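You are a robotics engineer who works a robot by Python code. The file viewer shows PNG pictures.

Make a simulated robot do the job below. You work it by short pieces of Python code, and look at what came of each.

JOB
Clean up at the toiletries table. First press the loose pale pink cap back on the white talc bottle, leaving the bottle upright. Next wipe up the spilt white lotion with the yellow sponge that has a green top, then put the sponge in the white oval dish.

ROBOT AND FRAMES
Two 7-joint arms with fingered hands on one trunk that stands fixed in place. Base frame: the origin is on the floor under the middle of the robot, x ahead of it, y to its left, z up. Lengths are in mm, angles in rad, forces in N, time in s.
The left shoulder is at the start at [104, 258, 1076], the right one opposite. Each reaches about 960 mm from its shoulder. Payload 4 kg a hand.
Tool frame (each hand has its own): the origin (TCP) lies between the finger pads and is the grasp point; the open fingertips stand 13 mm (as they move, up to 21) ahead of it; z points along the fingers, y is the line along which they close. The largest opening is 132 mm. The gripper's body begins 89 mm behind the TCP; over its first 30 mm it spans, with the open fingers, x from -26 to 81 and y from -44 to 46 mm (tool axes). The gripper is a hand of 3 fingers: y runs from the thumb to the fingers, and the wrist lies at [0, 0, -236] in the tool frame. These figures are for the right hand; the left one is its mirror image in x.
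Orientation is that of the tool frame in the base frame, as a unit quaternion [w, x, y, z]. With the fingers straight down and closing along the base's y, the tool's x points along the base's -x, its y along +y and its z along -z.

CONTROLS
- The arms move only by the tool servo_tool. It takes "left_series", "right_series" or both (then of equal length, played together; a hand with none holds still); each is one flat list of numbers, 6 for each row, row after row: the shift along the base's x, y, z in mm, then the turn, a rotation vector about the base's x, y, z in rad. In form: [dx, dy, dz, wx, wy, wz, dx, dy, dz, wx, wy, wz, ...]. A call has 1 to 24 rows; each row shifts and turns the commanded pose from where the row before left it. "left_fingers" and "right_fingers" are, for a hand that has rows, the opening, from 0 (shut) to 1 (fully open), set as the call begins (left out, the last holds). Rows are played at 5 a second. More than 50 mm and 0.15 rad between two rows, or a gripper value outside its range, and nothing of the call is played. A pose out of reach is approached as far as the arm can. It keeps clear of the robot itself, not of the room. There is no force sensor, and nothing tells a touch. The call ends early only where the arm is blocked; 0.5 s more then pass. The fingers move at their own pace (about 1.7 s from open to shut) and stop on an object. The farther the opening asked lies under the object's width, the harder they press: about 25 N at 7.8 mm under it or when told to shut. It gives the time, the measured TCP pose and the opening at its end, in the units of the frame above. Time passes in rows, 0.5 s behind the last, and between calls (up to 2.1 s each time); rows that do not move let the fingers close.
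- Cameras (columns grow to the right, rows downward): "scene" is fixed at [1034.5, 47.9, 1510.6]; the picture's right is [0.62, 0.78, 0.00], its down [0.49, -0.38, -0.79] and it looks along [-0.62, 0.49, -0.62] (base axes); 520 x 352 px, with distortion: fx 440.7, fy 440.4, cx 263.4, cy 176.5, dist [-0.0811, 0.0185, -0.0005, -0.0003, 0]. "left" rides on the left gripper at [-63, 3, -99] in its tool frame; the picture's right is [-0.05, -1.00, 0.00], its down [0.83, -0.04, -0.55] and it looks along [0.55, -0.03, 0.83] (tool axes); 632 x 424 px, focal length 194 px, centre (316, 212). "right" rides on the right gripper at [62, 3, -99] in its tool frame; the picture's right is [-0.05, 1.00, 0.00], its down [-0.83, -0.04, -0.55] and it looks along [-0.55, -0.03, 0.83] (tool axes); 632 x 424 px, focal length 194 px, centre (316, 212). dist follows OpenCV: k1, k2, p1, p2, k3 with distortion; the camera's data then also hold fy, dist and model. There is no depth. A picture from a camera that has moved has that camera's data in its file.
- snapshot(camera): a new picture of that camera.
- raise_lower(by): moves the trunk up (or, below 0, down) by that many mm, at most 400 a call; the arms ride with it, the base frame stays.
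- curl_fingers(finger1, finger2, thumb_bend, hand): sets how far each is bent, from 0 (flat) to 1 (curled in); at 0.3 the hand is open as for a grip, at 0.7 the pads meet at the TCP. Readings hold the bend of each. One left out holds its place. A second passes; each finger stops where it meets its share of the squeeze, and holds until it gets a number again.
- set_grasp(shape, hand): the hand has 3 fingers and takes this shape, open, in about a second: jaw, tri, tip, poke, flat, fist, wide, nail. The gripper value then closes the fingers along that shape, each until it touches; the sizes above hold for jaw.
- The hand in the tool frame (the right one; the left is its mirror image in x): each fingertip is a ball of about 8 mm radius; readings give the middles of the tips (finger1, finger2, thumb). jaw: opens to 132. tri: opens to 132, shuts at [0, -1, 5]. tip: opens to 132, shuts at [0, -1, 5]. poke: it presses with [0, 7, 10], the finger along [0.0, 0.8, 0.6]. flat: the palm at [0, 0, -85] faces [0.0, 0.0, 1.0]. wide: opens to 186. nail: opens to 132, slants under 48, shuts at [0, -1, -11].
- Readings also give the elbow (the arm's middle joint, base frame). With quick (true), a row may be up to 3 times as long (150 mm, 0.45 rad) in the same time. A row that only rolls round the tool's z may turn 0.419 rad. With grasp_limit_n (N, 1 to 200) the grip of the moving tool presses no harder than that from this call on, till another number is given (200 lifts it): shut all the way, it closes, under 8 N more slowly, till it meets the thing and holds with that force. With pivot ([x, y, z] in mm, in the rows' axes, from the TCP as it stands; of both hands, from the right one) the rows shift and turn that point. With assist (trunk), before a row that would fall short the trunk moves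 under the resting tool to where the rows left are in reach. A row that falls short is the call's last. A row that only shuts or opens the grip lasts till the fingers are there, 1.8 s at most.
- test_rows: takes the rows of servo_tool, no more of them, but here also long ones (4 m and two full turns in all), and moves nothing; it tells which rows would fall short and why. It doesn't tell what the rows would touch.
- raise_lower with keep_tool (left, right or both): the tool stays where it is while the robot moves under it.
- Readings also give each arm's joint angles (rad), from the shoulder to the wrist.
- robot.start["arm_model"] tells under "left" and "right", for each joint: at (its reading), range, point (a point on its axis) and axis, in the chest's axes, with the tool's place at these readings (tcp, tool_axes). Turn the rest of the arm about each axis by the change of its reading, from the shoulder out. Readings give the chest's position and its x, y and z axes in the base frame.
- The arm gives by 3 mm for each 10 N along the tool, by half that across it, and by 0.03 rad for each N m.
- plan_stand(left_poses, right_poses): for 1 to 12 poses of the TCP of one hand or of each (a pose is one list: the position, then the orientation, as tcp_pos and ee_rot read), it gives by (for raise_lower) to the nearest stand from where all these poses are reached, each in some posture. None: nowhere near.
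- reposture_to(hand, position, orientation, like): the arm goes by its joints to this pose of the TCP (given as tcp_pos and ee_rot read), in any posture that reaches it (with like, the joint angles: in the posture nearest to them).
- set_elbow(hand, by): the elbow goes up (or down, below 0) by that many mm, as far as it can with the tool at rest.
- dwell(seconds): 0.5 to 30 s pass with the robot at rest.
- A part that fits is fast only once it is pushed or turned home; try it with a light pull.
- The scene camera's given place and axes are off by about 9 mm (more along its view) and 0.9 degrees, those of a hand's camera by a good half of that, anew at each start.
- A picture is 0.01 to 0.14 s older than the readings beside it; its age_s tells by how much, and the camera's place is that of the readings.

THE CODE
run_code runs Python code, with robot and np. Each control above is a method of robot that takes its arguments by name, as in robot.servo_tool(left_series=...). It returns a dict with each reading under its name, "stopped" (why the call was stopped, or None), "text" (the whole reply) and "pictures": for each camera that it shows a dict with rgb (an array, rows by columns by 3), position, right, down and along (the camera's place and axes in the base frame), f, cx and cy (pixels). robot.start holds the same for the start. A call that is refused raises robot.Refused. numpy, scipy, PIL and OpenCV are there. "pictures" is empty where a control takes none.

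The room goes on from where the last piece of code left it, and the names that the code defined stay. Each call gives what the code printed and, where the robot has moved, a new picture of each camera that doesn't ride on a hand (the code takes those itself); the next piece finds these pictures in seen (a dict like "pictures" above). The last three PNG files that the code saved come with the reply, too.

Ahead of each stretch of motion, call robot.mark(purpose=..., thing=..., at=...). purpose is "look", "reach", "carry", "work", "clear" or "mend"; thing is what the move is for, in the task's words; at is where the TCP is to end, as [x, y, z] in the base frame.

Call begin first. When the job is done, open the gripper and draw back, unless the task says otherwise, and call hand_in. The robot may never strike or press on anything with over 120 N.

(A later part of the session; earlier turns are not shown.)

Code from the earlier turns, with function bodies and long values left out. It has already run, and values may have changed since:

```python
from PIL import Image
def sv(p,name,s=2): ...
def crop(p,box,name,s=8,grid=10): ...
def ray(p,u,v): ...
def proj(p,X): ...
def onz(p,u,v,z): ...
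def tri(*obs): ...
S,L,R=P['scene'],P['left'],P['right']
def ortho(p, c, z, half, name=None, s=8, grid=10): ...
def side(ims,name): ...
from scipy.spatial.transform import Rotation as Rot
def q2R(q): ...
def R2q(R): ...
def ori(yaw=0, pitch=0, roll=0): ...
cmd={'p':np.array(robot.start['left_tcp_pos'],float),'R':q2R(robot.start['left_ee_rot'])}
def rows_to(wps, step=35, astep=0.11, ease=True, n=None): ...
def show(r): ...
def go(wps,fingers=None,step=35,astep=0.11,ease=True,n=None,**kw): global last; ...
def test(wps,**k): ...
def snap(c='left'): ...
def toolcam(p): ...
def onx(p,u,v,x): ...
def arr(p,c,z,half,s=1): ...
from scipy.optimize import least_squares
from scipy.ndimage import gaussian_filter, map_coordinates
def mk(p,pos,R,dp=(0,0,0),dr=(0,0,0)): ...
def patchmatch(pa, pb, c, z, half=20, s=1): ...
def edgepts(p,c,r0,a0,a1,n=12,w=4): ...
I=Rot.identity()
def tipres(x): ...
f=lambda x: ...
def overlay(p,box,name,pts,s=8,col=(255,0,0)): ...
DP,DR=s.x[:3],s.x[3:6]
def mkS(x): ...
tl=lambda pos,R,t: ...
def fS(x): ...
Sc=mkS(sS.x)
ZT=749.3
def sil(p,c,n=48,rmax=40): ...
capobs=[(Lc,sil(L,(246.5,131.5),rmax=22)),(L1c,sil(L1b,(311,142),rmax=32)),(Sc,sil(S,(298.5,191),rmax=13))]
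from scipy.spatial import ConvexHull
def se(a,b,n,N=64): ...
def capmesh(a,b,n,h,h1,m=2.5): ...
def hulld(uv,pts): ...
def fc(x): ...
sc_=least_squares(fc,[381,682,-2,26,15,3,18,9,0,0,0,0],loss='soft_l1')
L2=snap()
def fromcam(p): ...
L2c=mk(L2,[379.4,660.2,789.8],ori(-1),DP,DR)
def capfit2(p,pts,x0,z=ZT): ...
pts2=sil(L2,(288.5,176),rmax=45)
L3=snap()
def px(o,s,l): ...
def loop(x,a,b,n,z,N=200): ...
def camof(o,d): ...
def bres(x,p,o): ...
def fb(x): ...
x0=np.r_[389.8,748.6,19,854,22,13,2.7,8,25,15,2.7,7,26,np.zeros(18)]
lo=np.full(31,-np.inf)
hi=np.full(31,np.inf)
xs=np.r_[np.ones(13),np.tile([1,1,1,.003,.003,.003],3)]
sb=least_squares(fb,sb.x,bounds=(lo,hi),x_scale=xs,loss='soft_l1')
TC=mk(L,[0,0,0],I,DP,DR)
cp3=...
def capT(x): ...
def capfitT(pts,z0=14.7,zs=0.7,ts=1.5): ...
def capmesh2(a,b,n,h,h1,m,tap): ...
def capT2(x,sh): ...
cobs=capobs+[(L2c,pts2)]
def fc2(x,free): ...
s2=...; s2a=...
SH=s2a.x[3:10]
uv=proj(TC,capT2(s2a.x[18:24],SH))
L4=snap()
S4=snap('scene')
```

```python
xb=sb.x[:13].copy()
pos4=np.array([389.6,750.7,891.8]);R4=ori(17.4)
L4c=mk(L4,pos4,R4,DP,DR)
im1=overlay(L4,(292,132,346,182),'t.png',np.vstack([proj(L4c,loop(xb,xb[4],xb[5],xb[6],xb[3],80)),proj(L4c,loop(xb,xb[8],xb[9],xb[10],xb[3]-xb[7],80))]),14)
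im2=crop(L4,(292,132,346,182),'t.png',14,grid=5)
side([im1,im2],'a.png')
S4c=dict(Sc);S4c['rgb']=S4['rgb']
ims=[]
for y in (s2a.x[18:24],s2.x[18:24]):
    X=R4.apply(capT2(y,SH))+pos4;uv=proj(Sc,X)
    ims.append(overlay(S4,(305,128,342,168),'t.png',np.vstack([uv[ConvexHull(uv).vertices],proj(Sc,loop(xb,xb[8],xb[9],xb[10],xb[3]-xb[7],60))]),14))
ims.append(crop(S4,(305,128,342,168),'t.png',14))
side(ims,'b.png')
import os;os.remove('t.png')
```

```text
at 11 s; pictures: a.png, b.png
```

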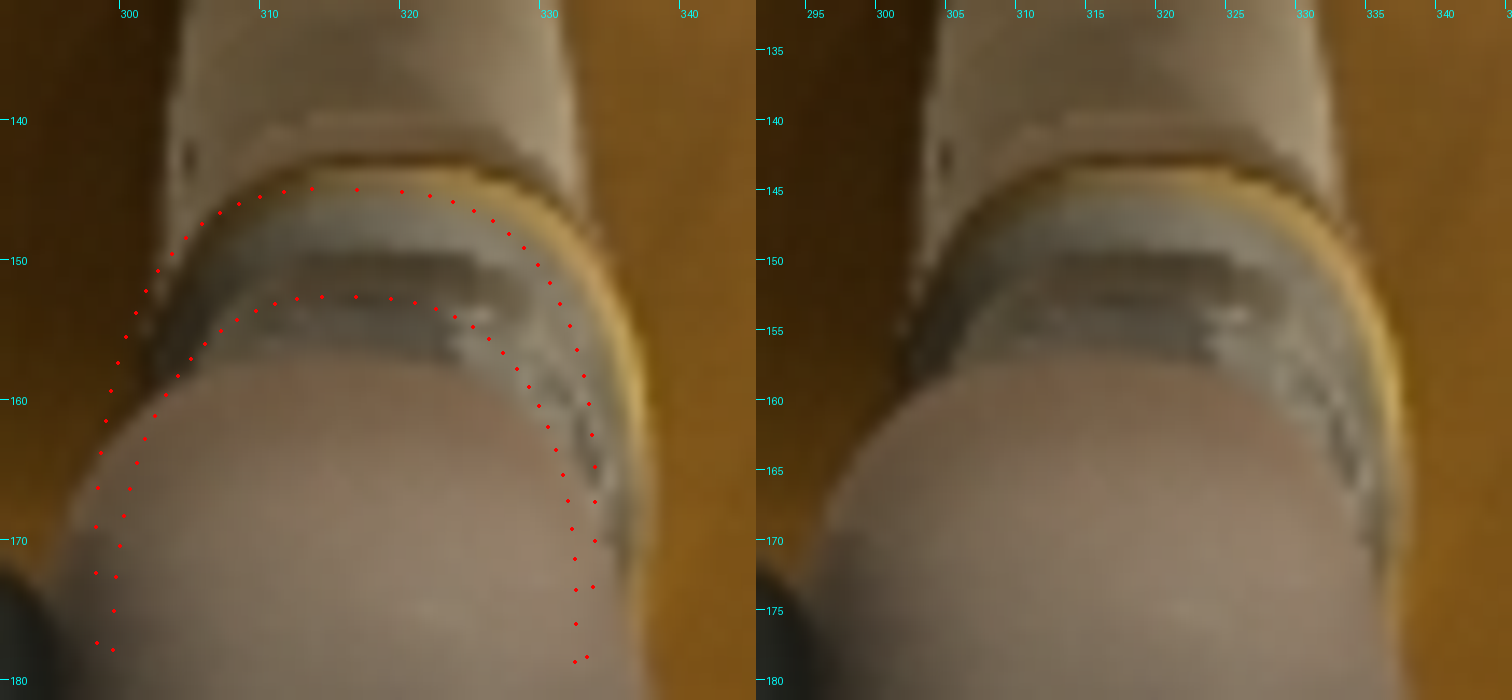

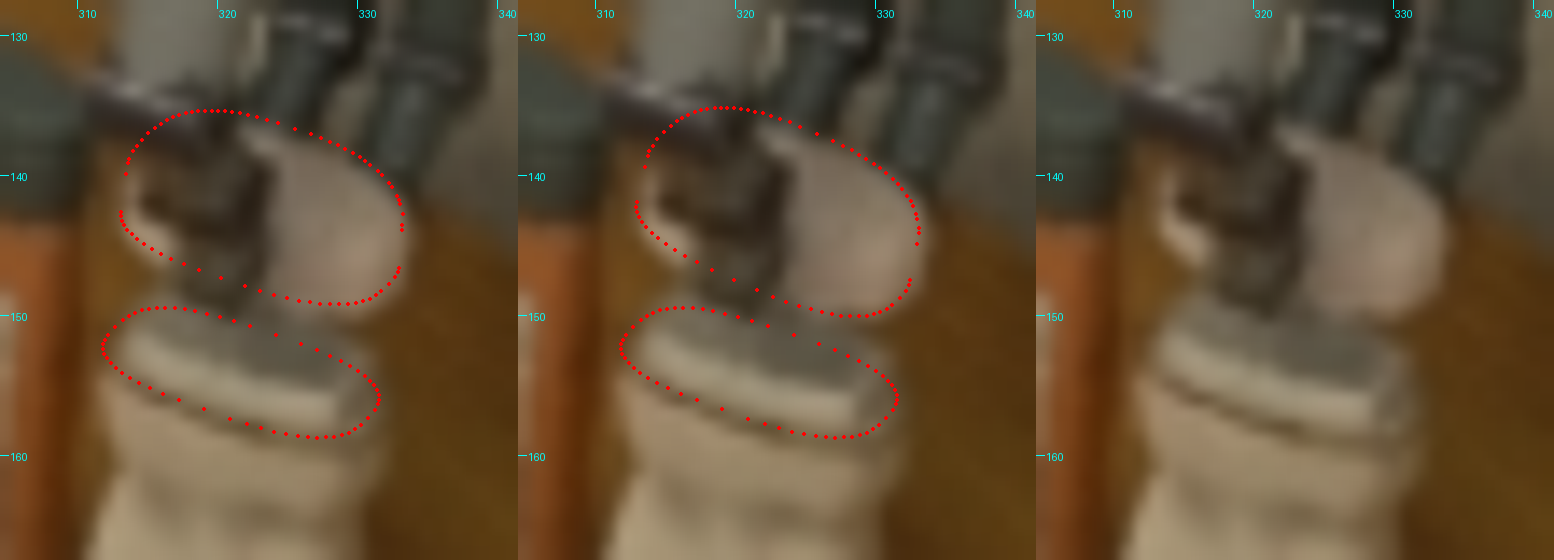

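```python
o4=dict(ring=px((292,132),14,[(400,182),(470,190),(520,210),(570,255),(605,320),(622,400),(625,470),(320,188),(260,210),(210,250),(175,305),(160,350)]))
def fitb(pc,o):
    def g(d):
        x=xb.copy();x[:4]+=d
        return np.r_[np.array(bres(x,pc,o))/0.5,d[2]/0.8,d[3]/0.8]
    s=least_squares(g,np.zeros(4));x=xb.copy();x[:4]+=s.x;print('bottle',x[:4].round(2),s.fun.round(1));return x
x4=fitb(L4c,o4)
yc=s2a.x[18:24]
capw=pos4+R4.apply([yc[0],yc[1],yc[5]]);print('cap bottom',capw.round(2),'yaw',17.4-yc[2])
dxy=x4[:2]-capw[:2];print(dxy)
tgt=cmd['p']+[dxy[0],dxy[1],-(capw[2]-x4[3])+3.0]
print(tgt)
r=go([(tgt+[0,0,8],ori(17.6)),(tgt,ori(17.6))],step=7)
L5=snap();S5=snap('scene');print(fromcam(L5)[0])
crop(L5,(270,115,365,245),'a.png',8,grid=5);crop(S5,(295,125,350,195),'b.png',12)
```

```text
bottle [389.12 747.06  18.35 856.09] [ 0.5  0.3  0.1 -0.1 -0.  -0.3 -0.7 -0.1 -0.4 -0.2 -0.1 -0.4 -0.1 -0.3]
cap bottom [389.01 749.63 877.81] yaw 18.29767225900884
[ 0.11103877 -2.56650738]
[391.71103877 747.63349262 871.28119474]
stopped None t 12.1 tcp [389.7, 745.8, 874.0] cmd [391.7 747.6 871.3] rot err deg [0.08 0.24 0.01] w 25.5
 tips [[-11.8, 18.7, 5.1], [12.7, 19.0, 4.9], [0.2, -21.6, 4.3]] bend [0.63, 0.63, 0.62] q [0.92, 1.974, -0.956, 1.349, -1.192, 1.377, -1.813] elbow [53.8, 579.2, 1173.7] chest [70.5, 2.6, 1085.4]
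[389.21756415 748.12027947 872.63643673]
at 12 s; pictures: scene, a.png, b.png
```

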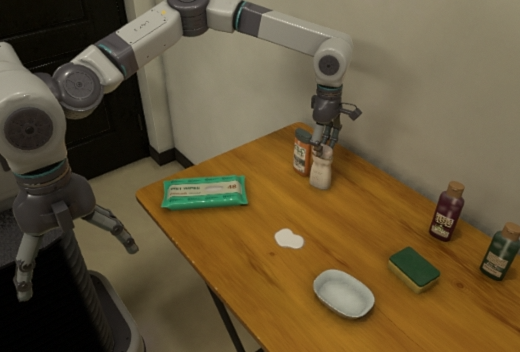

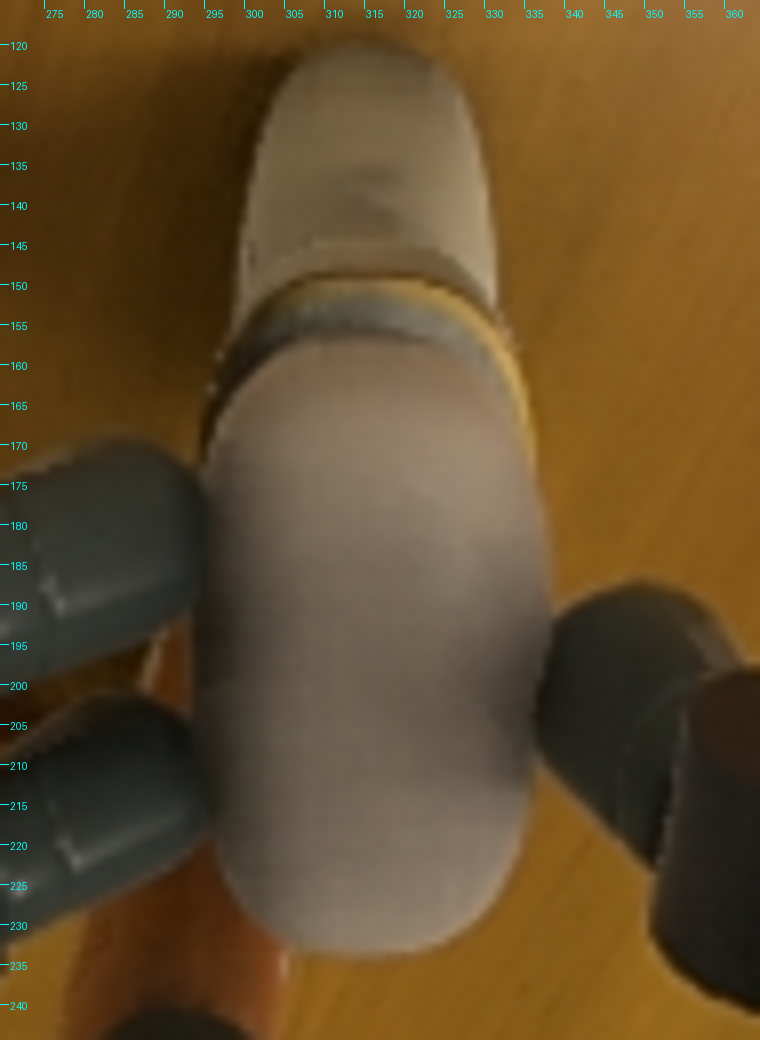

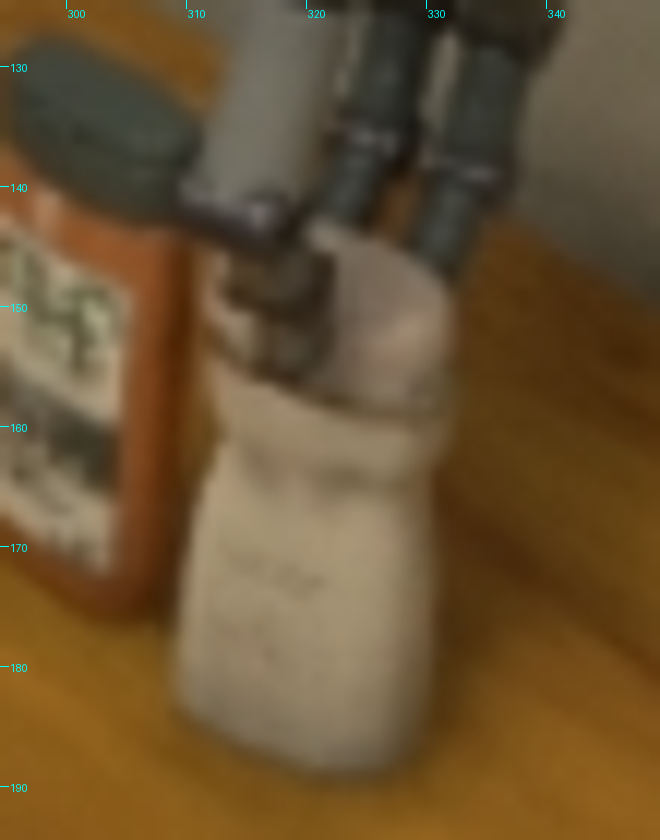

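```python
pos5=np.array([389.6,748.1,873.1]);R5=ori(17.6)
L5c=mk(L5,pos5,R5,DP,DR)
uv=np.vstack([proj(L5c,loop(x4,xb[8],xb[9],xb[10],x4[3]-xb[7],80))])
uc=proj(TC,capT2(yc,SH))
overlay(L5,(285,138,346,240),'a.png',np.vstack([uv,uc[ConvexHull(uc).vertices]]),11)
```

```text
at 12 s; pictures: a.png
```

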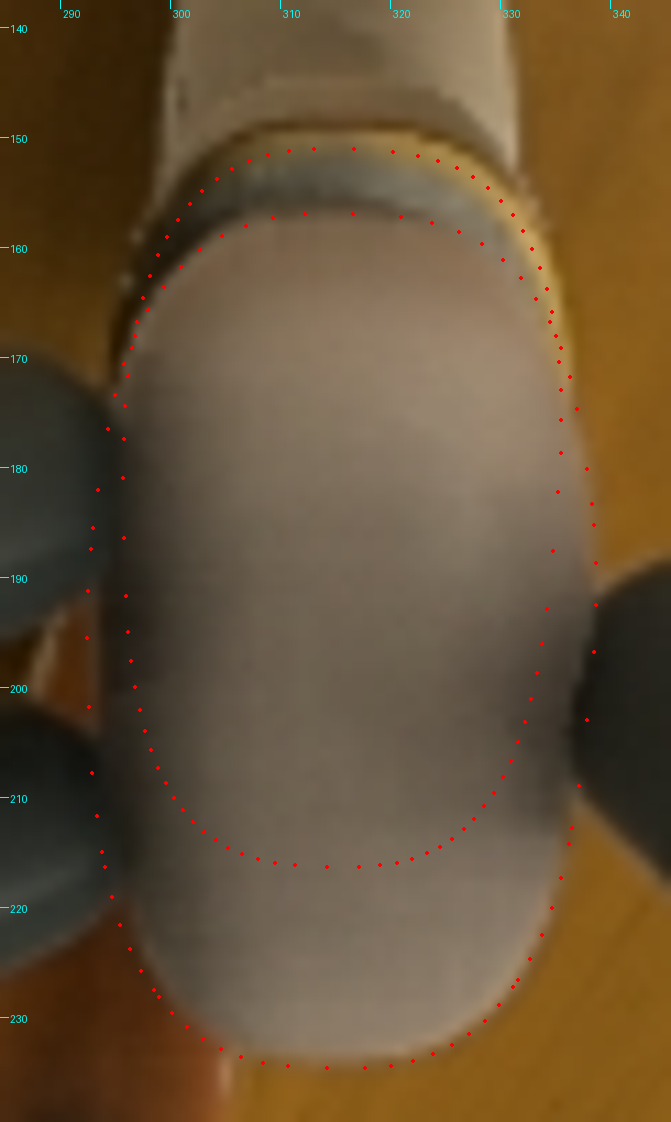

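```python
robot.mark(purpose='work',thing='pale pink cap',at=[389.5,748,859])
r=go([(cmd['p']+[0,0,-12.5],ori(17.6))],step=2.5,ease=False)
L6=snap();S6=snap('scene');print(fromcam(L6)[0])
crop(L6,(270,115,365,245),'a.png',8,grid=5);crop(S6,(295,125,350,195),'b.png',12)
```

```text
stopped None t 13.6 tcp [390.5, 746.0, 868.8] cmd [391.7 747.6 858.8] rot err deg [ 0.24 -0.08  0.23] w 26.1
 tips [[-11.8, 18.7, 5.1], [12.5, 19.7, 4.7], [0.1, -21.5, 2.7]] bend [0.64, 0.63, 0.62] q [0.951, 1.953, -0.983, 1.344, -1.215, 1.37, -1.808] elbow [54.7, 581.5, 1170.7] chest [68.8, 0.6, 1087.5]
[391.04115157 747.87248181 866.76852103]
at 14 s; pictures: scene, a.png, b.png
```

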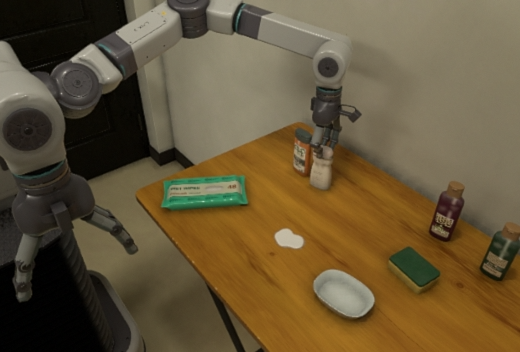

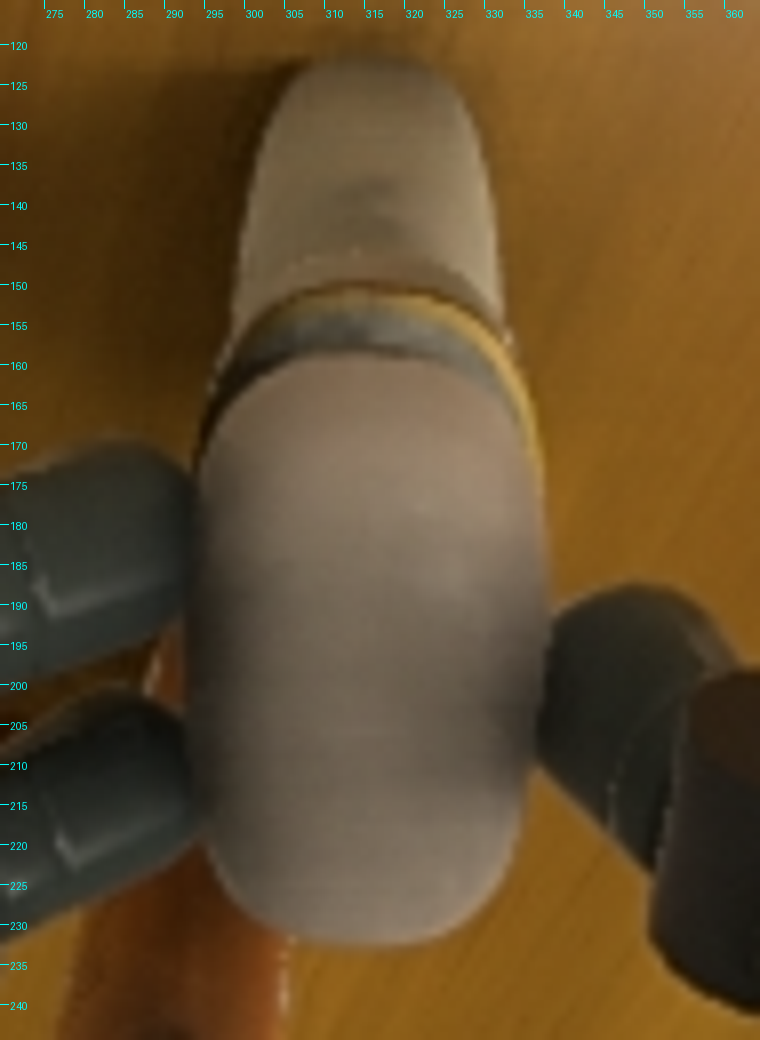

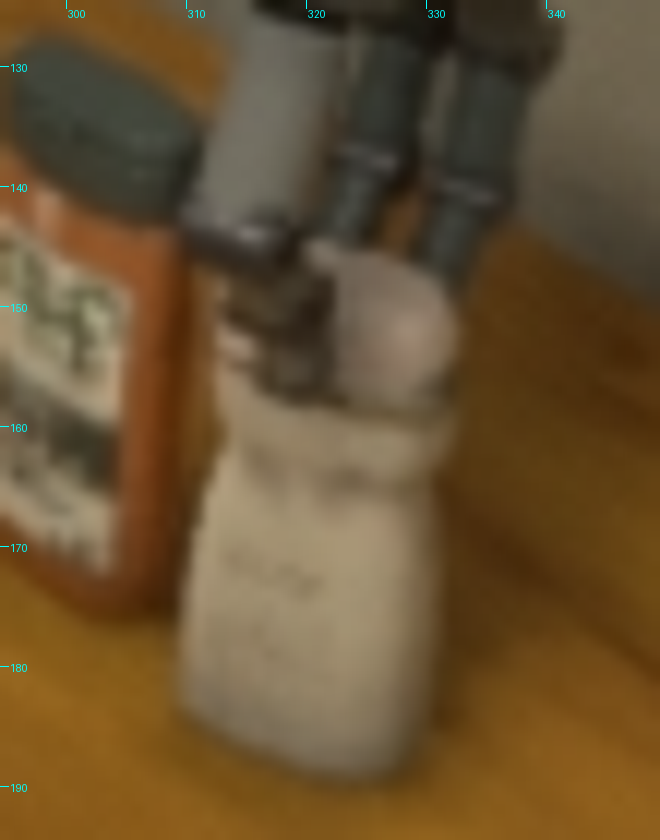

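```python
side([crop(L5,(285,138,346,240),'t.png',10,grid=5),crop(L6,(285,138,346,240),'t.png',10,grid=5)],'a.png')
def avgsnap(c,n=6):
    ps=[snap(c) for _ in range(n)];p=ps[0];p['rgb']=np.mean([q['rgb'].astype(float) for q in ps],0).round().astype(np.uint8);return p
S6=avgsnap('scene')
def boost(p,g=1.6):
    q=dict(p);q['rgb']=np.clip(p['rgb'].astype(float)*g,0,255).astype(np.uint8);return q
side([crop(boost(x_),(304,132,340,194),'t.png',13) for x_ in (S4,S5,S6)],'b.png');os.remove('t.png')
```

```text
at 14 s; pictures: a.png, b.png
```

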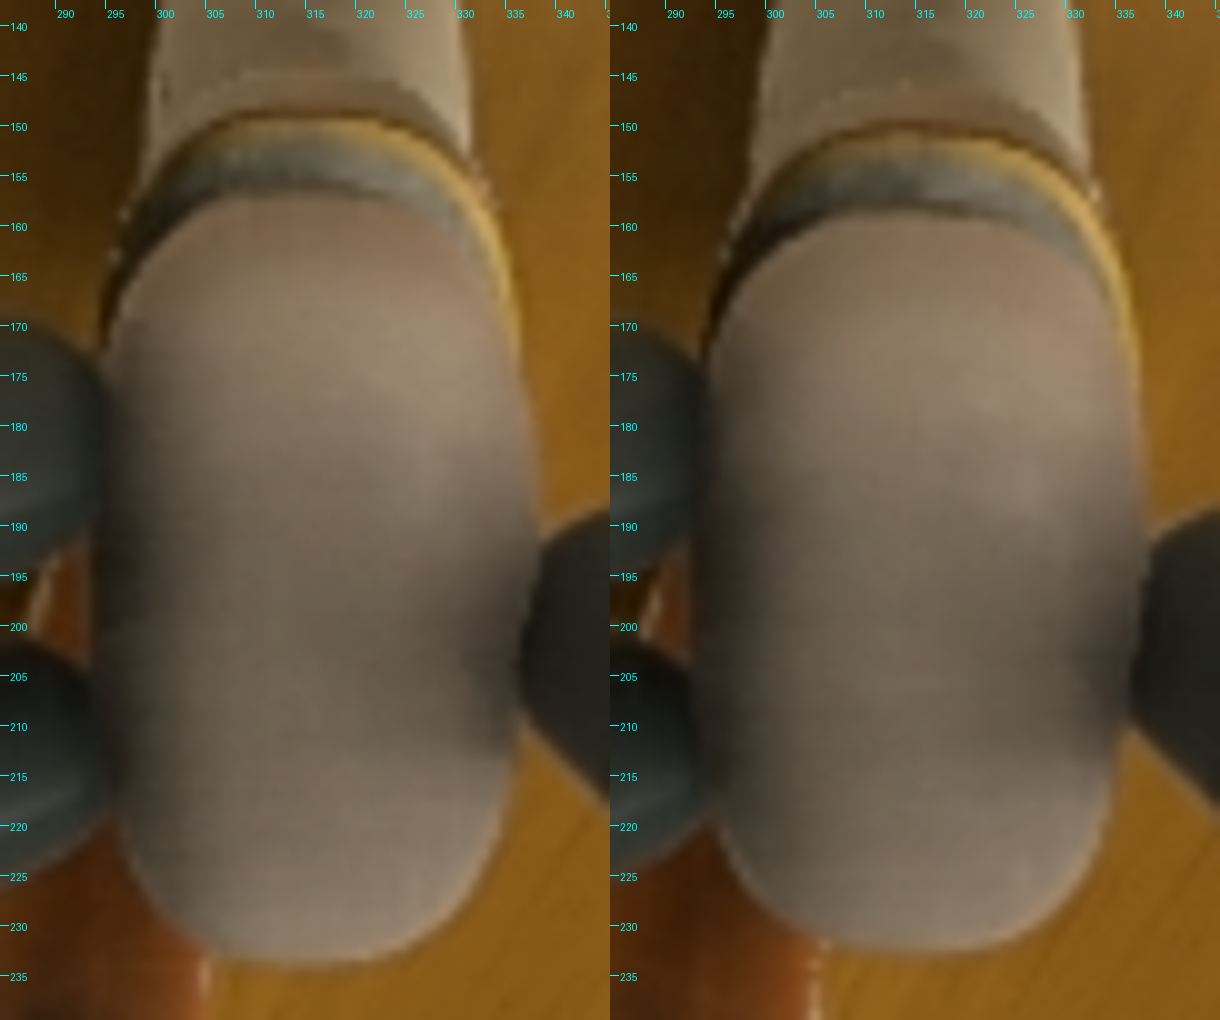

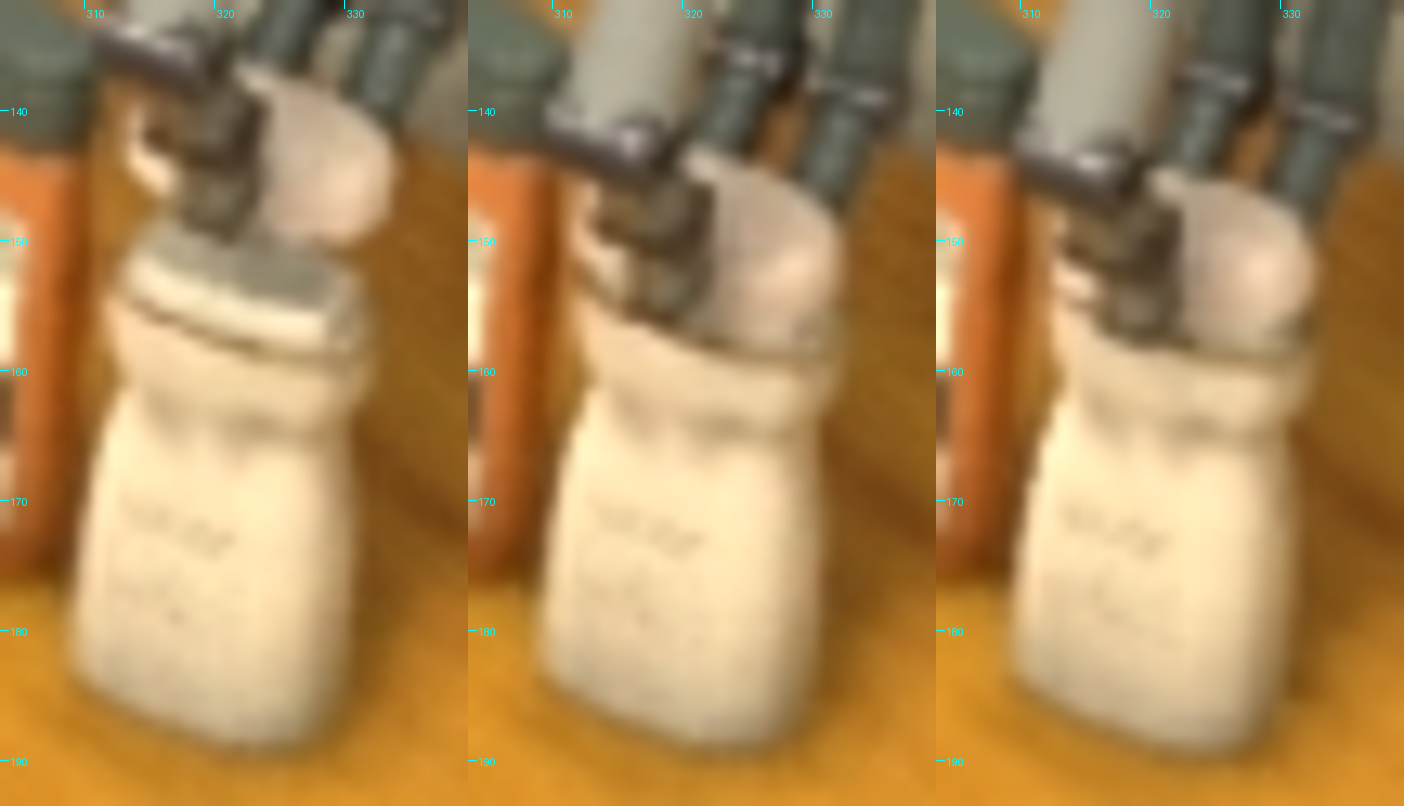

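```python
robot.mark(purpose='mend',thing='pale pink cap',at=[390.5,748.3,869])
hd=np.array([np.cos(np.radians(18)),np.sin(np.radians(18)),0])
p0=cmd['p'].copy()
r=go([(p0+[0,0,8.0],ori(17.6)),(p0+[0,0,8.6]+1.0*hd,ori(17.6))],step=3,n=4)
L7=avgsnap('left',3);S7=avgsnap('scene');print(fromcam(L7)[0])
side([crop(L6,(285,138,346,240),'t.png',10,grid=5),crop(L7,(285,138,346,240),'t.png',10,grid=5)],'a.png')
side([crop(boost(x_,1.3),(304,132,340,194),'t.png',13) for x_ in (S5,S6,S7)],'b.png');os.remove('t.png')
```

```text
stopped None t 14.6 tcp [391.2, 746.8, 871.7] cmd [392.7 747.9 867.4] rot err deg [0.21 0.15 0.01] w 25.7
 tips [[-11.6, 20.3, 5.4], [12.5, 19.7, 4.7], [0.1, -21.5, 2.7]] bend [0.63, 0.63, 0.62] q [0.949, 1.955, -0.97, 1.344, -1.215, 1.382, -1.806] elbow [54.7, 581.5, 1170.7] chest [69.7, 2.7, 1086.8]
[391.03364211 747.89296291 869.62877507]
at 15 s; pictures: scene, a.png, b.png
```

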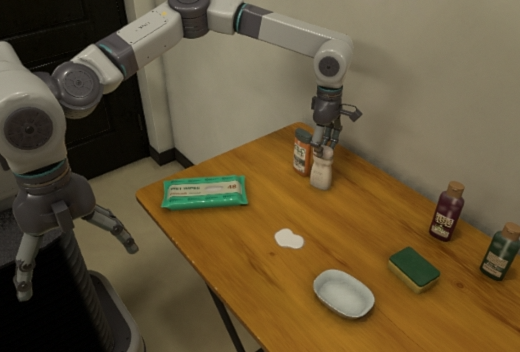

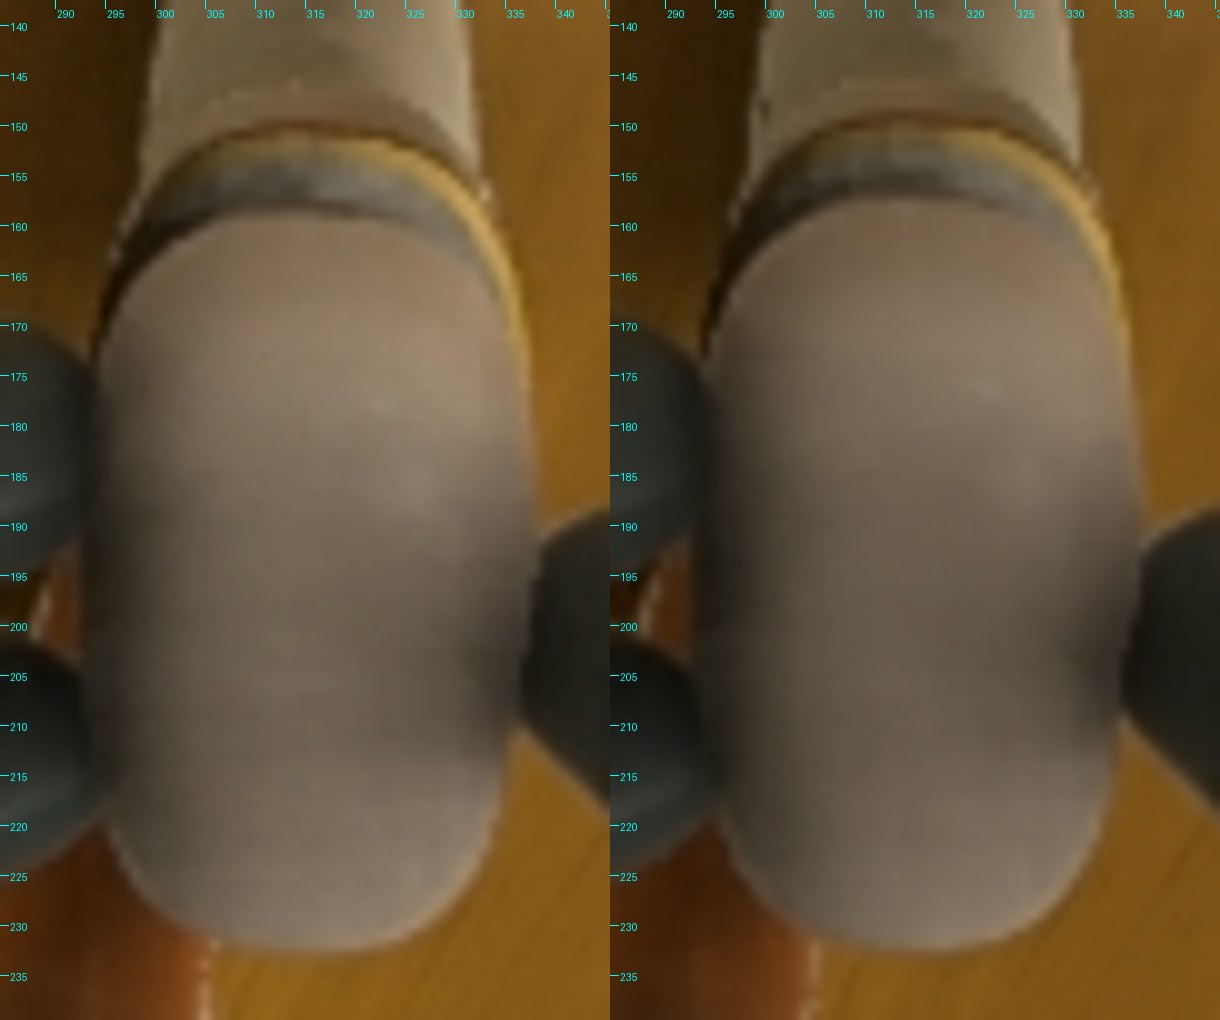

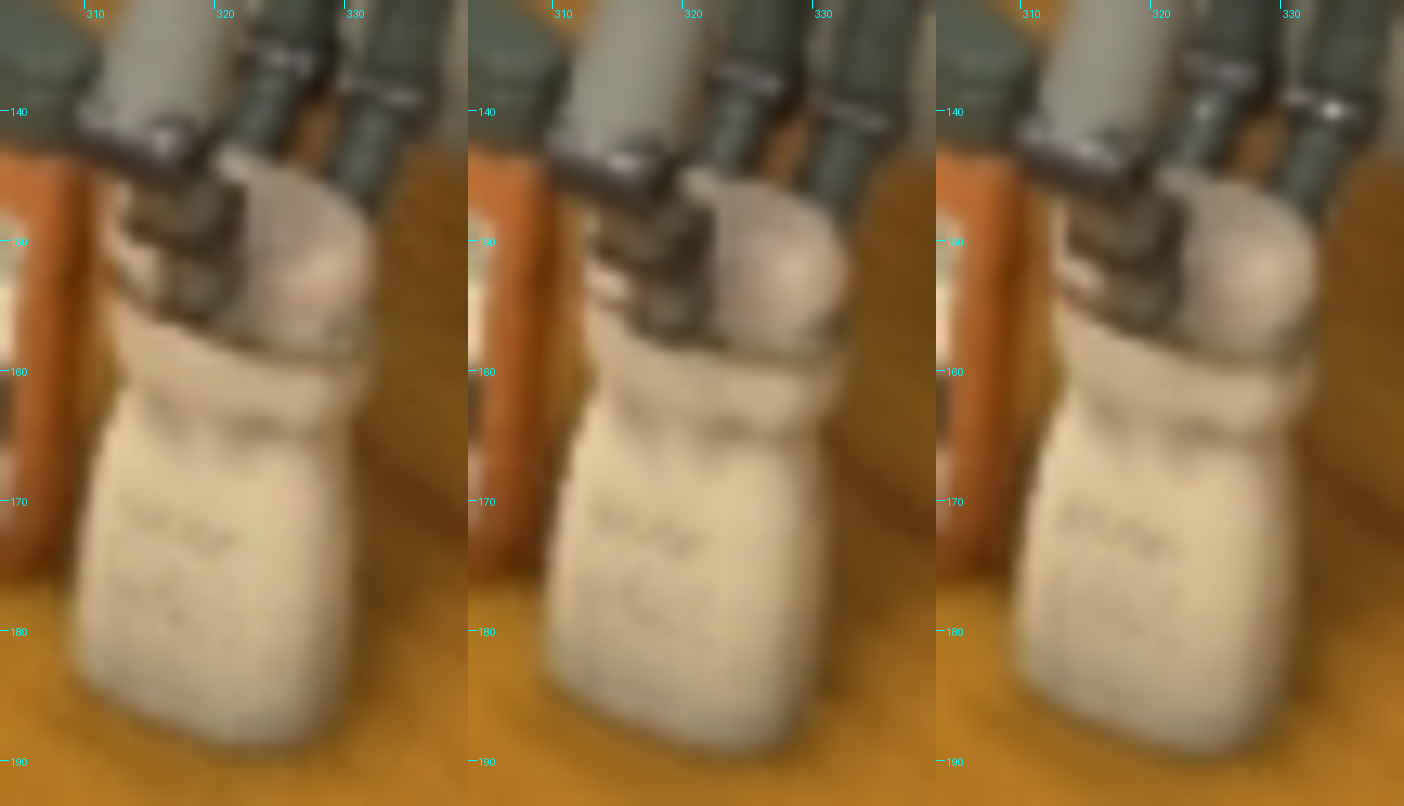

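```python
def edges_along(p,uv,w=2.5):
    H=uv[ConvexHull(uv).vertices];H=np.vstack([H,H[:1]])
    d=np.r_[0,np.cumsum(np.linalg.norm(np.diff(H,axis=0),axis=1))];t=np.linspace(0,d[-1],90,endpoint=False)
    C=np.c_[np.interp(t,d,H[:,0]),np.interp(t,d,H[:,1])];T=np.roll(C,-1,0)-np.roll(C,1,0);N=np.c_[T[:,1],-T[:,0]];N/=np.linalg.norm(N,axis=1)[:,None]
    im=p['rgb'].astype(float);out=[]
    for c,n in zip(C,N):
        if (c[0]<300 and 173<c[1]<221) or (c[0]>330 and 190<c[1]<212): continue
        rr=np.arange(-w,w,0.1);P_=c+rr[:,None]*n
        ch=[map_coordinates(im[...,k],[P_[:,1],P_[:,0]],order=3) for k in range(3)]
        if c[1]<173 and p is not L3: g=-np.gradient(ch[0]-0.3*ch[2]) if c[0]<322 else -np.gradient(ch[0]-ch[1])
        else: g=-np.gradient(ch[2])
        k=g.argmax()
        if 0<k<len(rr)-1: out.append(P_[k])
    return np.array(out)
def fitcap(p,y0,sh=SH):
    y=np.array(y0,float)
    for it in range(2):
        pts=edges_along(p,proj(TC,capT2(y,sh)))
        g=lambda x:np.r_[hulld(proj(TC,capT2(x,sh)),pts)/0.3,(x[3])/3,(x[5]-y0[5])/2.0,(x[0]-y0[0])/1.0]
        s=least_squares(g,y,loss='soft_l1');y=s.x
    print(y.round(2),np.abs(s.fun).mean().round(2),np.sqrt(np.diag(np.linalg.inv(s.jac.T@s.jac))).round(2));return y,pts
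ims=[];YY={}
for nm,p in [('3',L3),('4',L4),('5',L5),('6',L6),('7',L7)]:
    y,pts=fitcap(p,yc);YY[nm]=y
    if nm in '357': ims.append(overlay(p,(288,145,343,240),'t.png',pts,9))
side(ims,'a.png');os.remove('t.png')
def reg(a,b,box):
    x0,y0,x1,y1=box;A=a['rgb'][...,2].astype(float);B=b['rgb'][...,2].astype(float)
    Y,X=np.mgrid[y0:y1,x0:x1].astype(float)
    s=least_squares(lambda d:(d[2]*map_coordinates(B,[Y+d[1],X+d[0]],order=3)+d[3]-A[y0:y1,x0:x1]).ravel(),[0,0,1,0]);return s.x[:2].round(2)
for nm,p in [('5',S5),('6',S6),('7',S7)]: print(nm,'neck',reg(S4,p,(309,160,335,168)),'base',reg(S4,p,(306,178,333,192)),'orange',reg(S4,p,(290,145,307,175)))
```

```text
[ 1.36 -0.96 -1.44 -2.48 -0.5  14.53] 0.94 [0.16 0.07 0.27 0.85 1.25 0.48]
[ 1.12 -1.17 -1.38 -4.21  6.56 16.19] 0.83 [0.11 0.07 0.28 1.08 2.35 0.53]
[ 1.45 -1.17 -1.24 -5.91  4.46 16.46] 0.9 [0.11 0.07 0.26 1.12 1.8  0.51]
[  1.43  -0.38  -2.01   3.46 -10.01  13.18] 1.11 [0.19 0.12 0.43 1.45 0.72 0.42]
[ 1.98 -0.88 -0.67 -7.2  -1.42 16.63] 0.96 [0.16 0.08 0.28 1.22 1.24 0.52]
5 neck [0.06 0.08] base [ 0.07 -0.01] orange [-0.01 -0.  ]
6 neck [0.36 0.24] base [0.34 0.17] orange [0.01 0.01]
7 neck [0.56 0.4 ] base [0.52 0.22] orange [ 0. -0.]
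at 15 s; pictures: a.png
```

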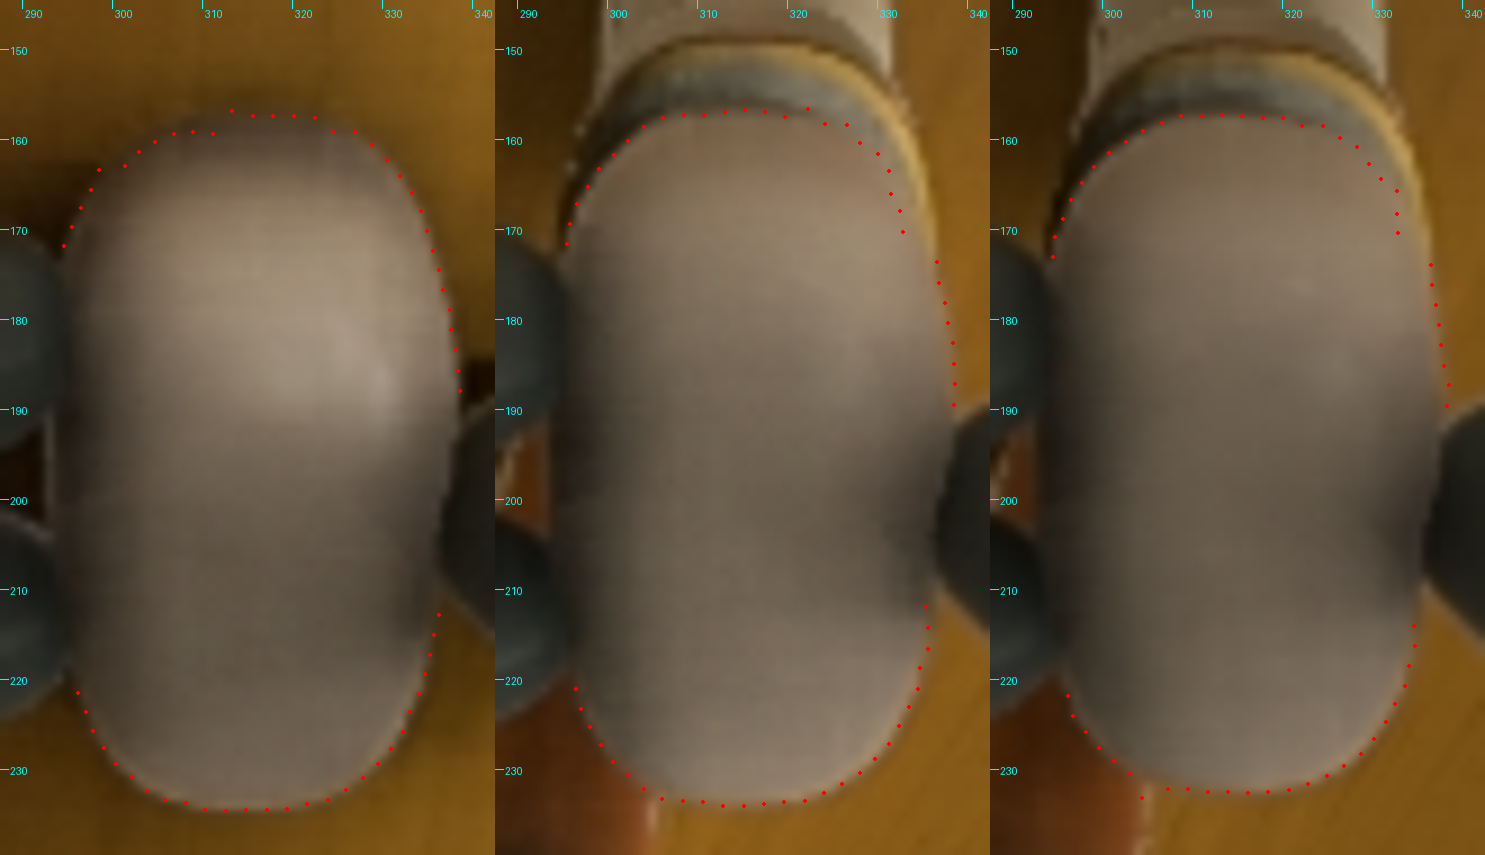

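```python
robot.mark(purpose='work',thing='pale pink cap',at=[391.5,748.5,866])
p0=cmd['p'].copy()
r=go([(p0+[0,0,-3.0]+1.1*hd,ori(17.6,-3))],n=4,ease=False)
L8=avgsnap('left',3);S8=avgsnap('scene');print(fromcam(L8)[0])
side([crop(L7,(285,138,346,240),'t.png',10,grid=5),crop(L8,(285,138,346,240),'t.png',10,grid=5)],'a.png')
side([crop(boost(x_,1.3),(304,132,340,194),'t.png',13) for x_ in (S6,S7,S8)],'b.png');os.remove('t.png')
for nm,p in [('8',S8)]: print(nm,'neck',reg(S4,p,(309,160,335,168)),'base',reg(S4,p,(306,178,333,192)))
```

```text
stopped None t 15.9 tcp [391.2, 748.2, 869.1] cmd [393.7 748.3 864.4] rot err deg [-0.06 -0.34  0.24] w 25.7
 tips [[-11.7, 19.1, 5.6], [12.5, 19.7, 4.7], [0.1, -21.5, 2.7]] bend [0.63, 0.63, 0.62] q [0.915, 1.916, -0.923, 1.295, -1.237, 1.445, -1.808] elbow [66.1, 587.3, 1159.4] chest [69.4, 2.2, 1087.0]
[391.94372771 748.50468317 869.5311653 ]
8 neck [0.66 0.31] base [0.5  0.21]
at 16 s; pictures: scene, a.png, b.png
```

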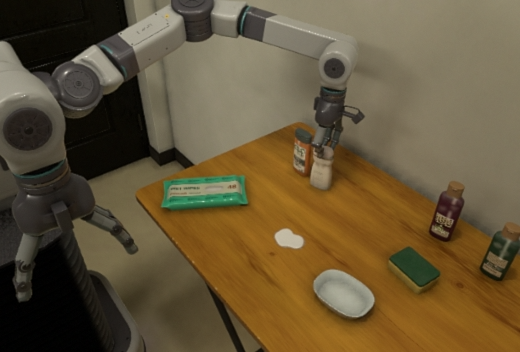

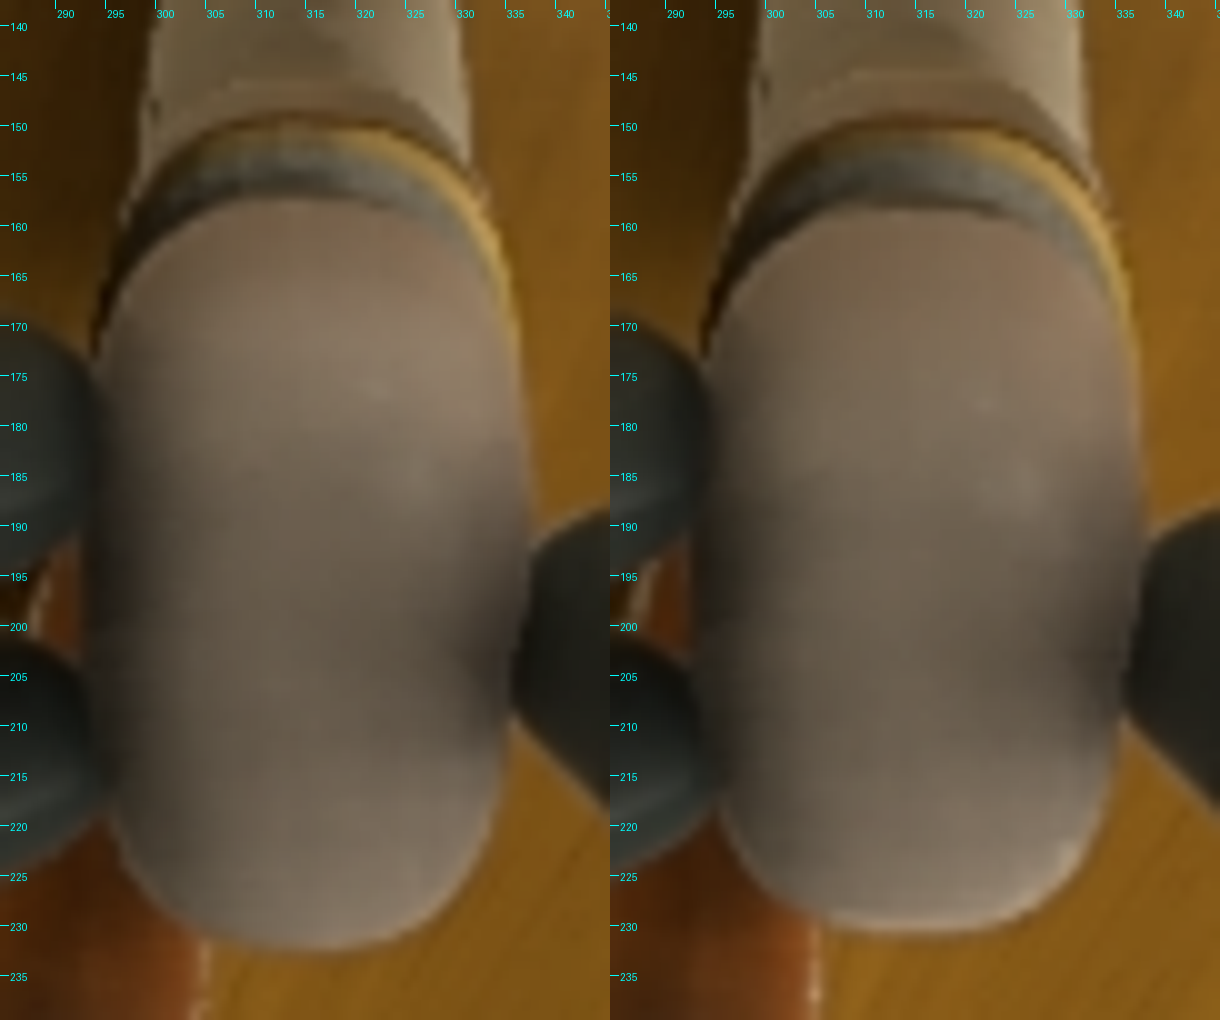

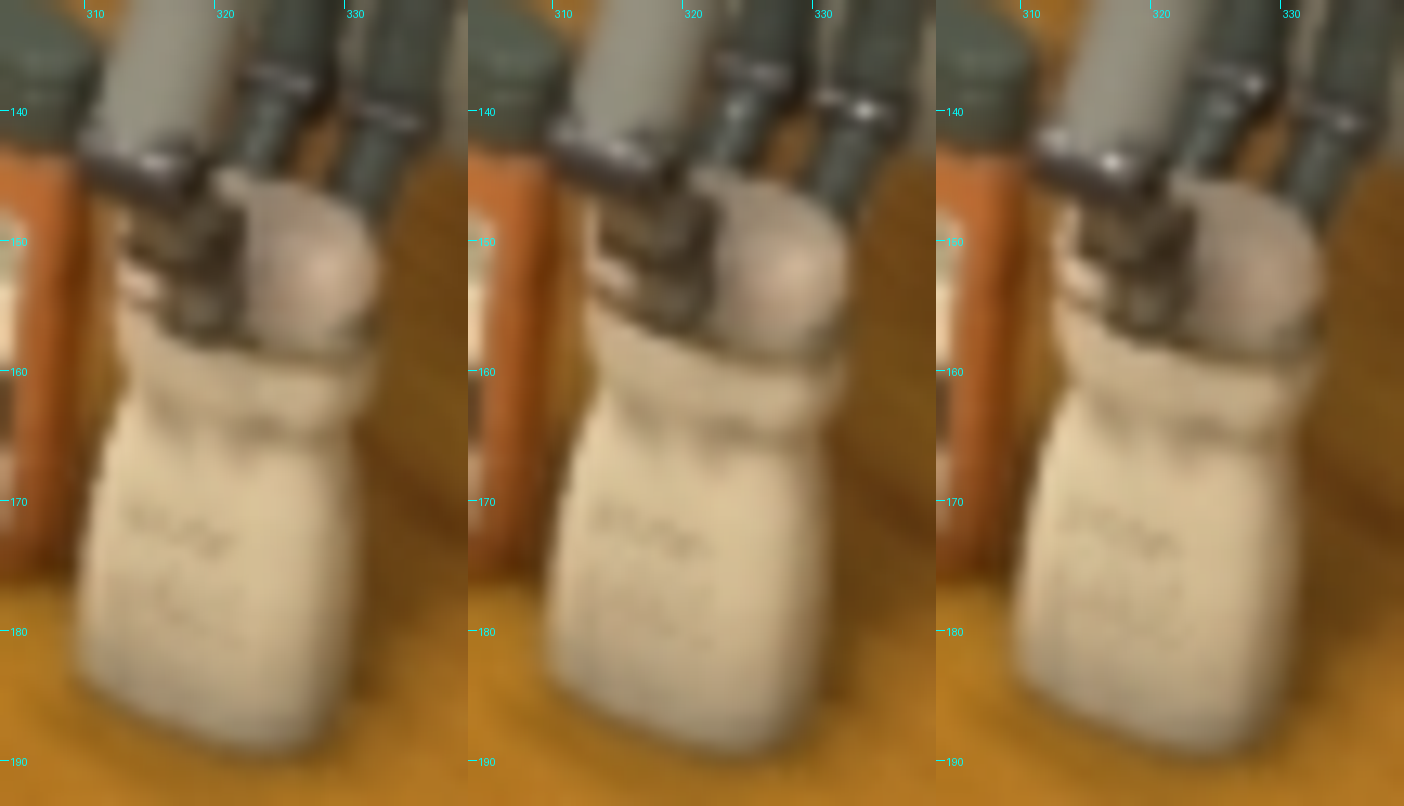

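```python
S8=avgsnap('scene',10)
for u in (313,314,315,316,324,326,328,330):
    print('u',u,'rows 146..162')
    for nm,p in [('4',S4),('5',S5),('6',S6),('7',S7),('8',S8)]:
        print(' ',nm,' '.join('%3d'%p['rgb'][v,u,2] for v in range(146,163)))
def nn(p,box,s,g=1.4):
    return Image.fromarray(boost(p,g)['rgb']).crop(box).resize(((box[2]-box[0])*s,(box[3]-box[1])*s),Image.LANCZOS)
side([nn(p,(308,132,337,168),18) for p in (S4,S5,S8)],'a.png')
```

```text
u 313 rows 146..162
  4  26  24  27  31  38  45  65  71  72  85 101 102  97  86  71  66  93
  5  71  77  58  55  85  98  69  47  50  80  94  96  93  82  65  63  93
  6  30  34  59  70  49  55  86  96  77  85  97  94  88  73  55  51  70
  7  32  53  70  78  77  81  87  64  54  76  87  82  73  58  44  45  55
  8  29  46  60  71  87  80  83  72  63  81  84  80  68  50  39  37  52
u 314 rows 146..162
  4  33  27  30  44  59  82 102 103  90  73  99 107 105 102  96  93 101
  5  39  46  39  26  49 100  97  79  55  61  91 103 101 100  95  91 100
  6  33  28  40  46  37  28  67 112  93  74  99 104 103  99  93  93 101
  7  30  40  46  40  33  54  99  86  52  63  93 100 100  95  85  86 101
  8  32  53  85  83  76  78 112 111  81  77 101 106 103  93  78  72  98
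u 315 rows 146..162
  4  64  35  40  62  76  91 115 119 107  75  77 108 105 104 101  93  88
  5  30  40  35  27  36  87  88  80  68  54  71 101 102 102  99  91  87
  6  36  29  35  40  39  29  46  96  98  63  85 102 104 102  98  94  91
  7  31  34  42  42  29  36  84 100  71  52  78 104 104 102  99  94  94
  8  32  34  48  45  38  37  88 113  96  66  92 108 107 105 101  95  99
u 316 rows 146..162
  4  90  54  56  77  84  85 103 124 119  99  62 103 105 104 101  96  86
  5  30  40  38  35  27  48  56  57  51  34  46 101 103 102 101  94  85
  6  41  31  30  41  44  40  31  57  67  53  51  71 100 102 100  95  86
  7  33  31  40  44  39  30  52  78  67  48  53 102 105 103 102  96  88
  8  35  30  37  41  37  29  58  91  88  68  74 105 108 105 105  98  89
u 324 rows 146..162
  4  63  73  75  68  59  63  69  69  72 105 123 111  78  69  95 103 102
  5  88  82  80  79  78  73  75  77  73  73  73  70  54  62  90 102 104
  6  81  84  82  80  84  82  75  74  76  74  75  69  58  61  86 102 104
  7  84  84  82  80  81  82  76  72  71  70  70  66  58  61  85  99 102
  8  84  80  69  68  74  75  66  59  58  59  60  54  43  54  86 100 102
u 326 rows 146..162
  4  90  89  87  92  82  71  71  68  67  88 125 118  95  71  84 101 102
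  5  84  85  85  86  89  86  93 100  95  89  89  91  78  63  82 100 103
  6  76  84  85  88  97  96  93  91  89  86  86  82  71  60  80 101 103
  7  82  86  86  89  96  98  96  97  92  86  85  82  73  58  74  98 105
  8  78  84  83  83  86  85  82  78  75  71  72  68  58  52  77  99 102
u 328 rows 146..162
  4 100  99  95  92  66  60  67  67  70  79 110 108  91  68  75  93  93
  5  80  90  90  91  94 103 112 107  98  91  90  88  78  62  73  93  92
  6  47  82  90  92  98 107 114 110 103  98  95  90  81  62  72  96 100
  7  60  85  91  93 100 108 113 110 103  96  94  89  79  65  75  97 105
  8  56  80  85  85  89  93  93  92  89  86  86  81  71  56  71  95 101
u 330 rows 146..162
  4 111 105 101  96  66  37  49  73  76  73  66  67  76  59  59  67  65
  5  55  75  92  95  96 102 102  93  86  79  67  62  68  56  60  66  66
  6  40  60  90  97 100 104 105 101  98  94  78  64  66  55  58  71  72
  7  43  69  92  98  99 106 110 104  98  94  86  66  59  50  56  72  79
  8  32  62  85  87  87  90  91  92  91  88  82  64  58  50  57  74  80
at 16 s; pictures: a.png
```

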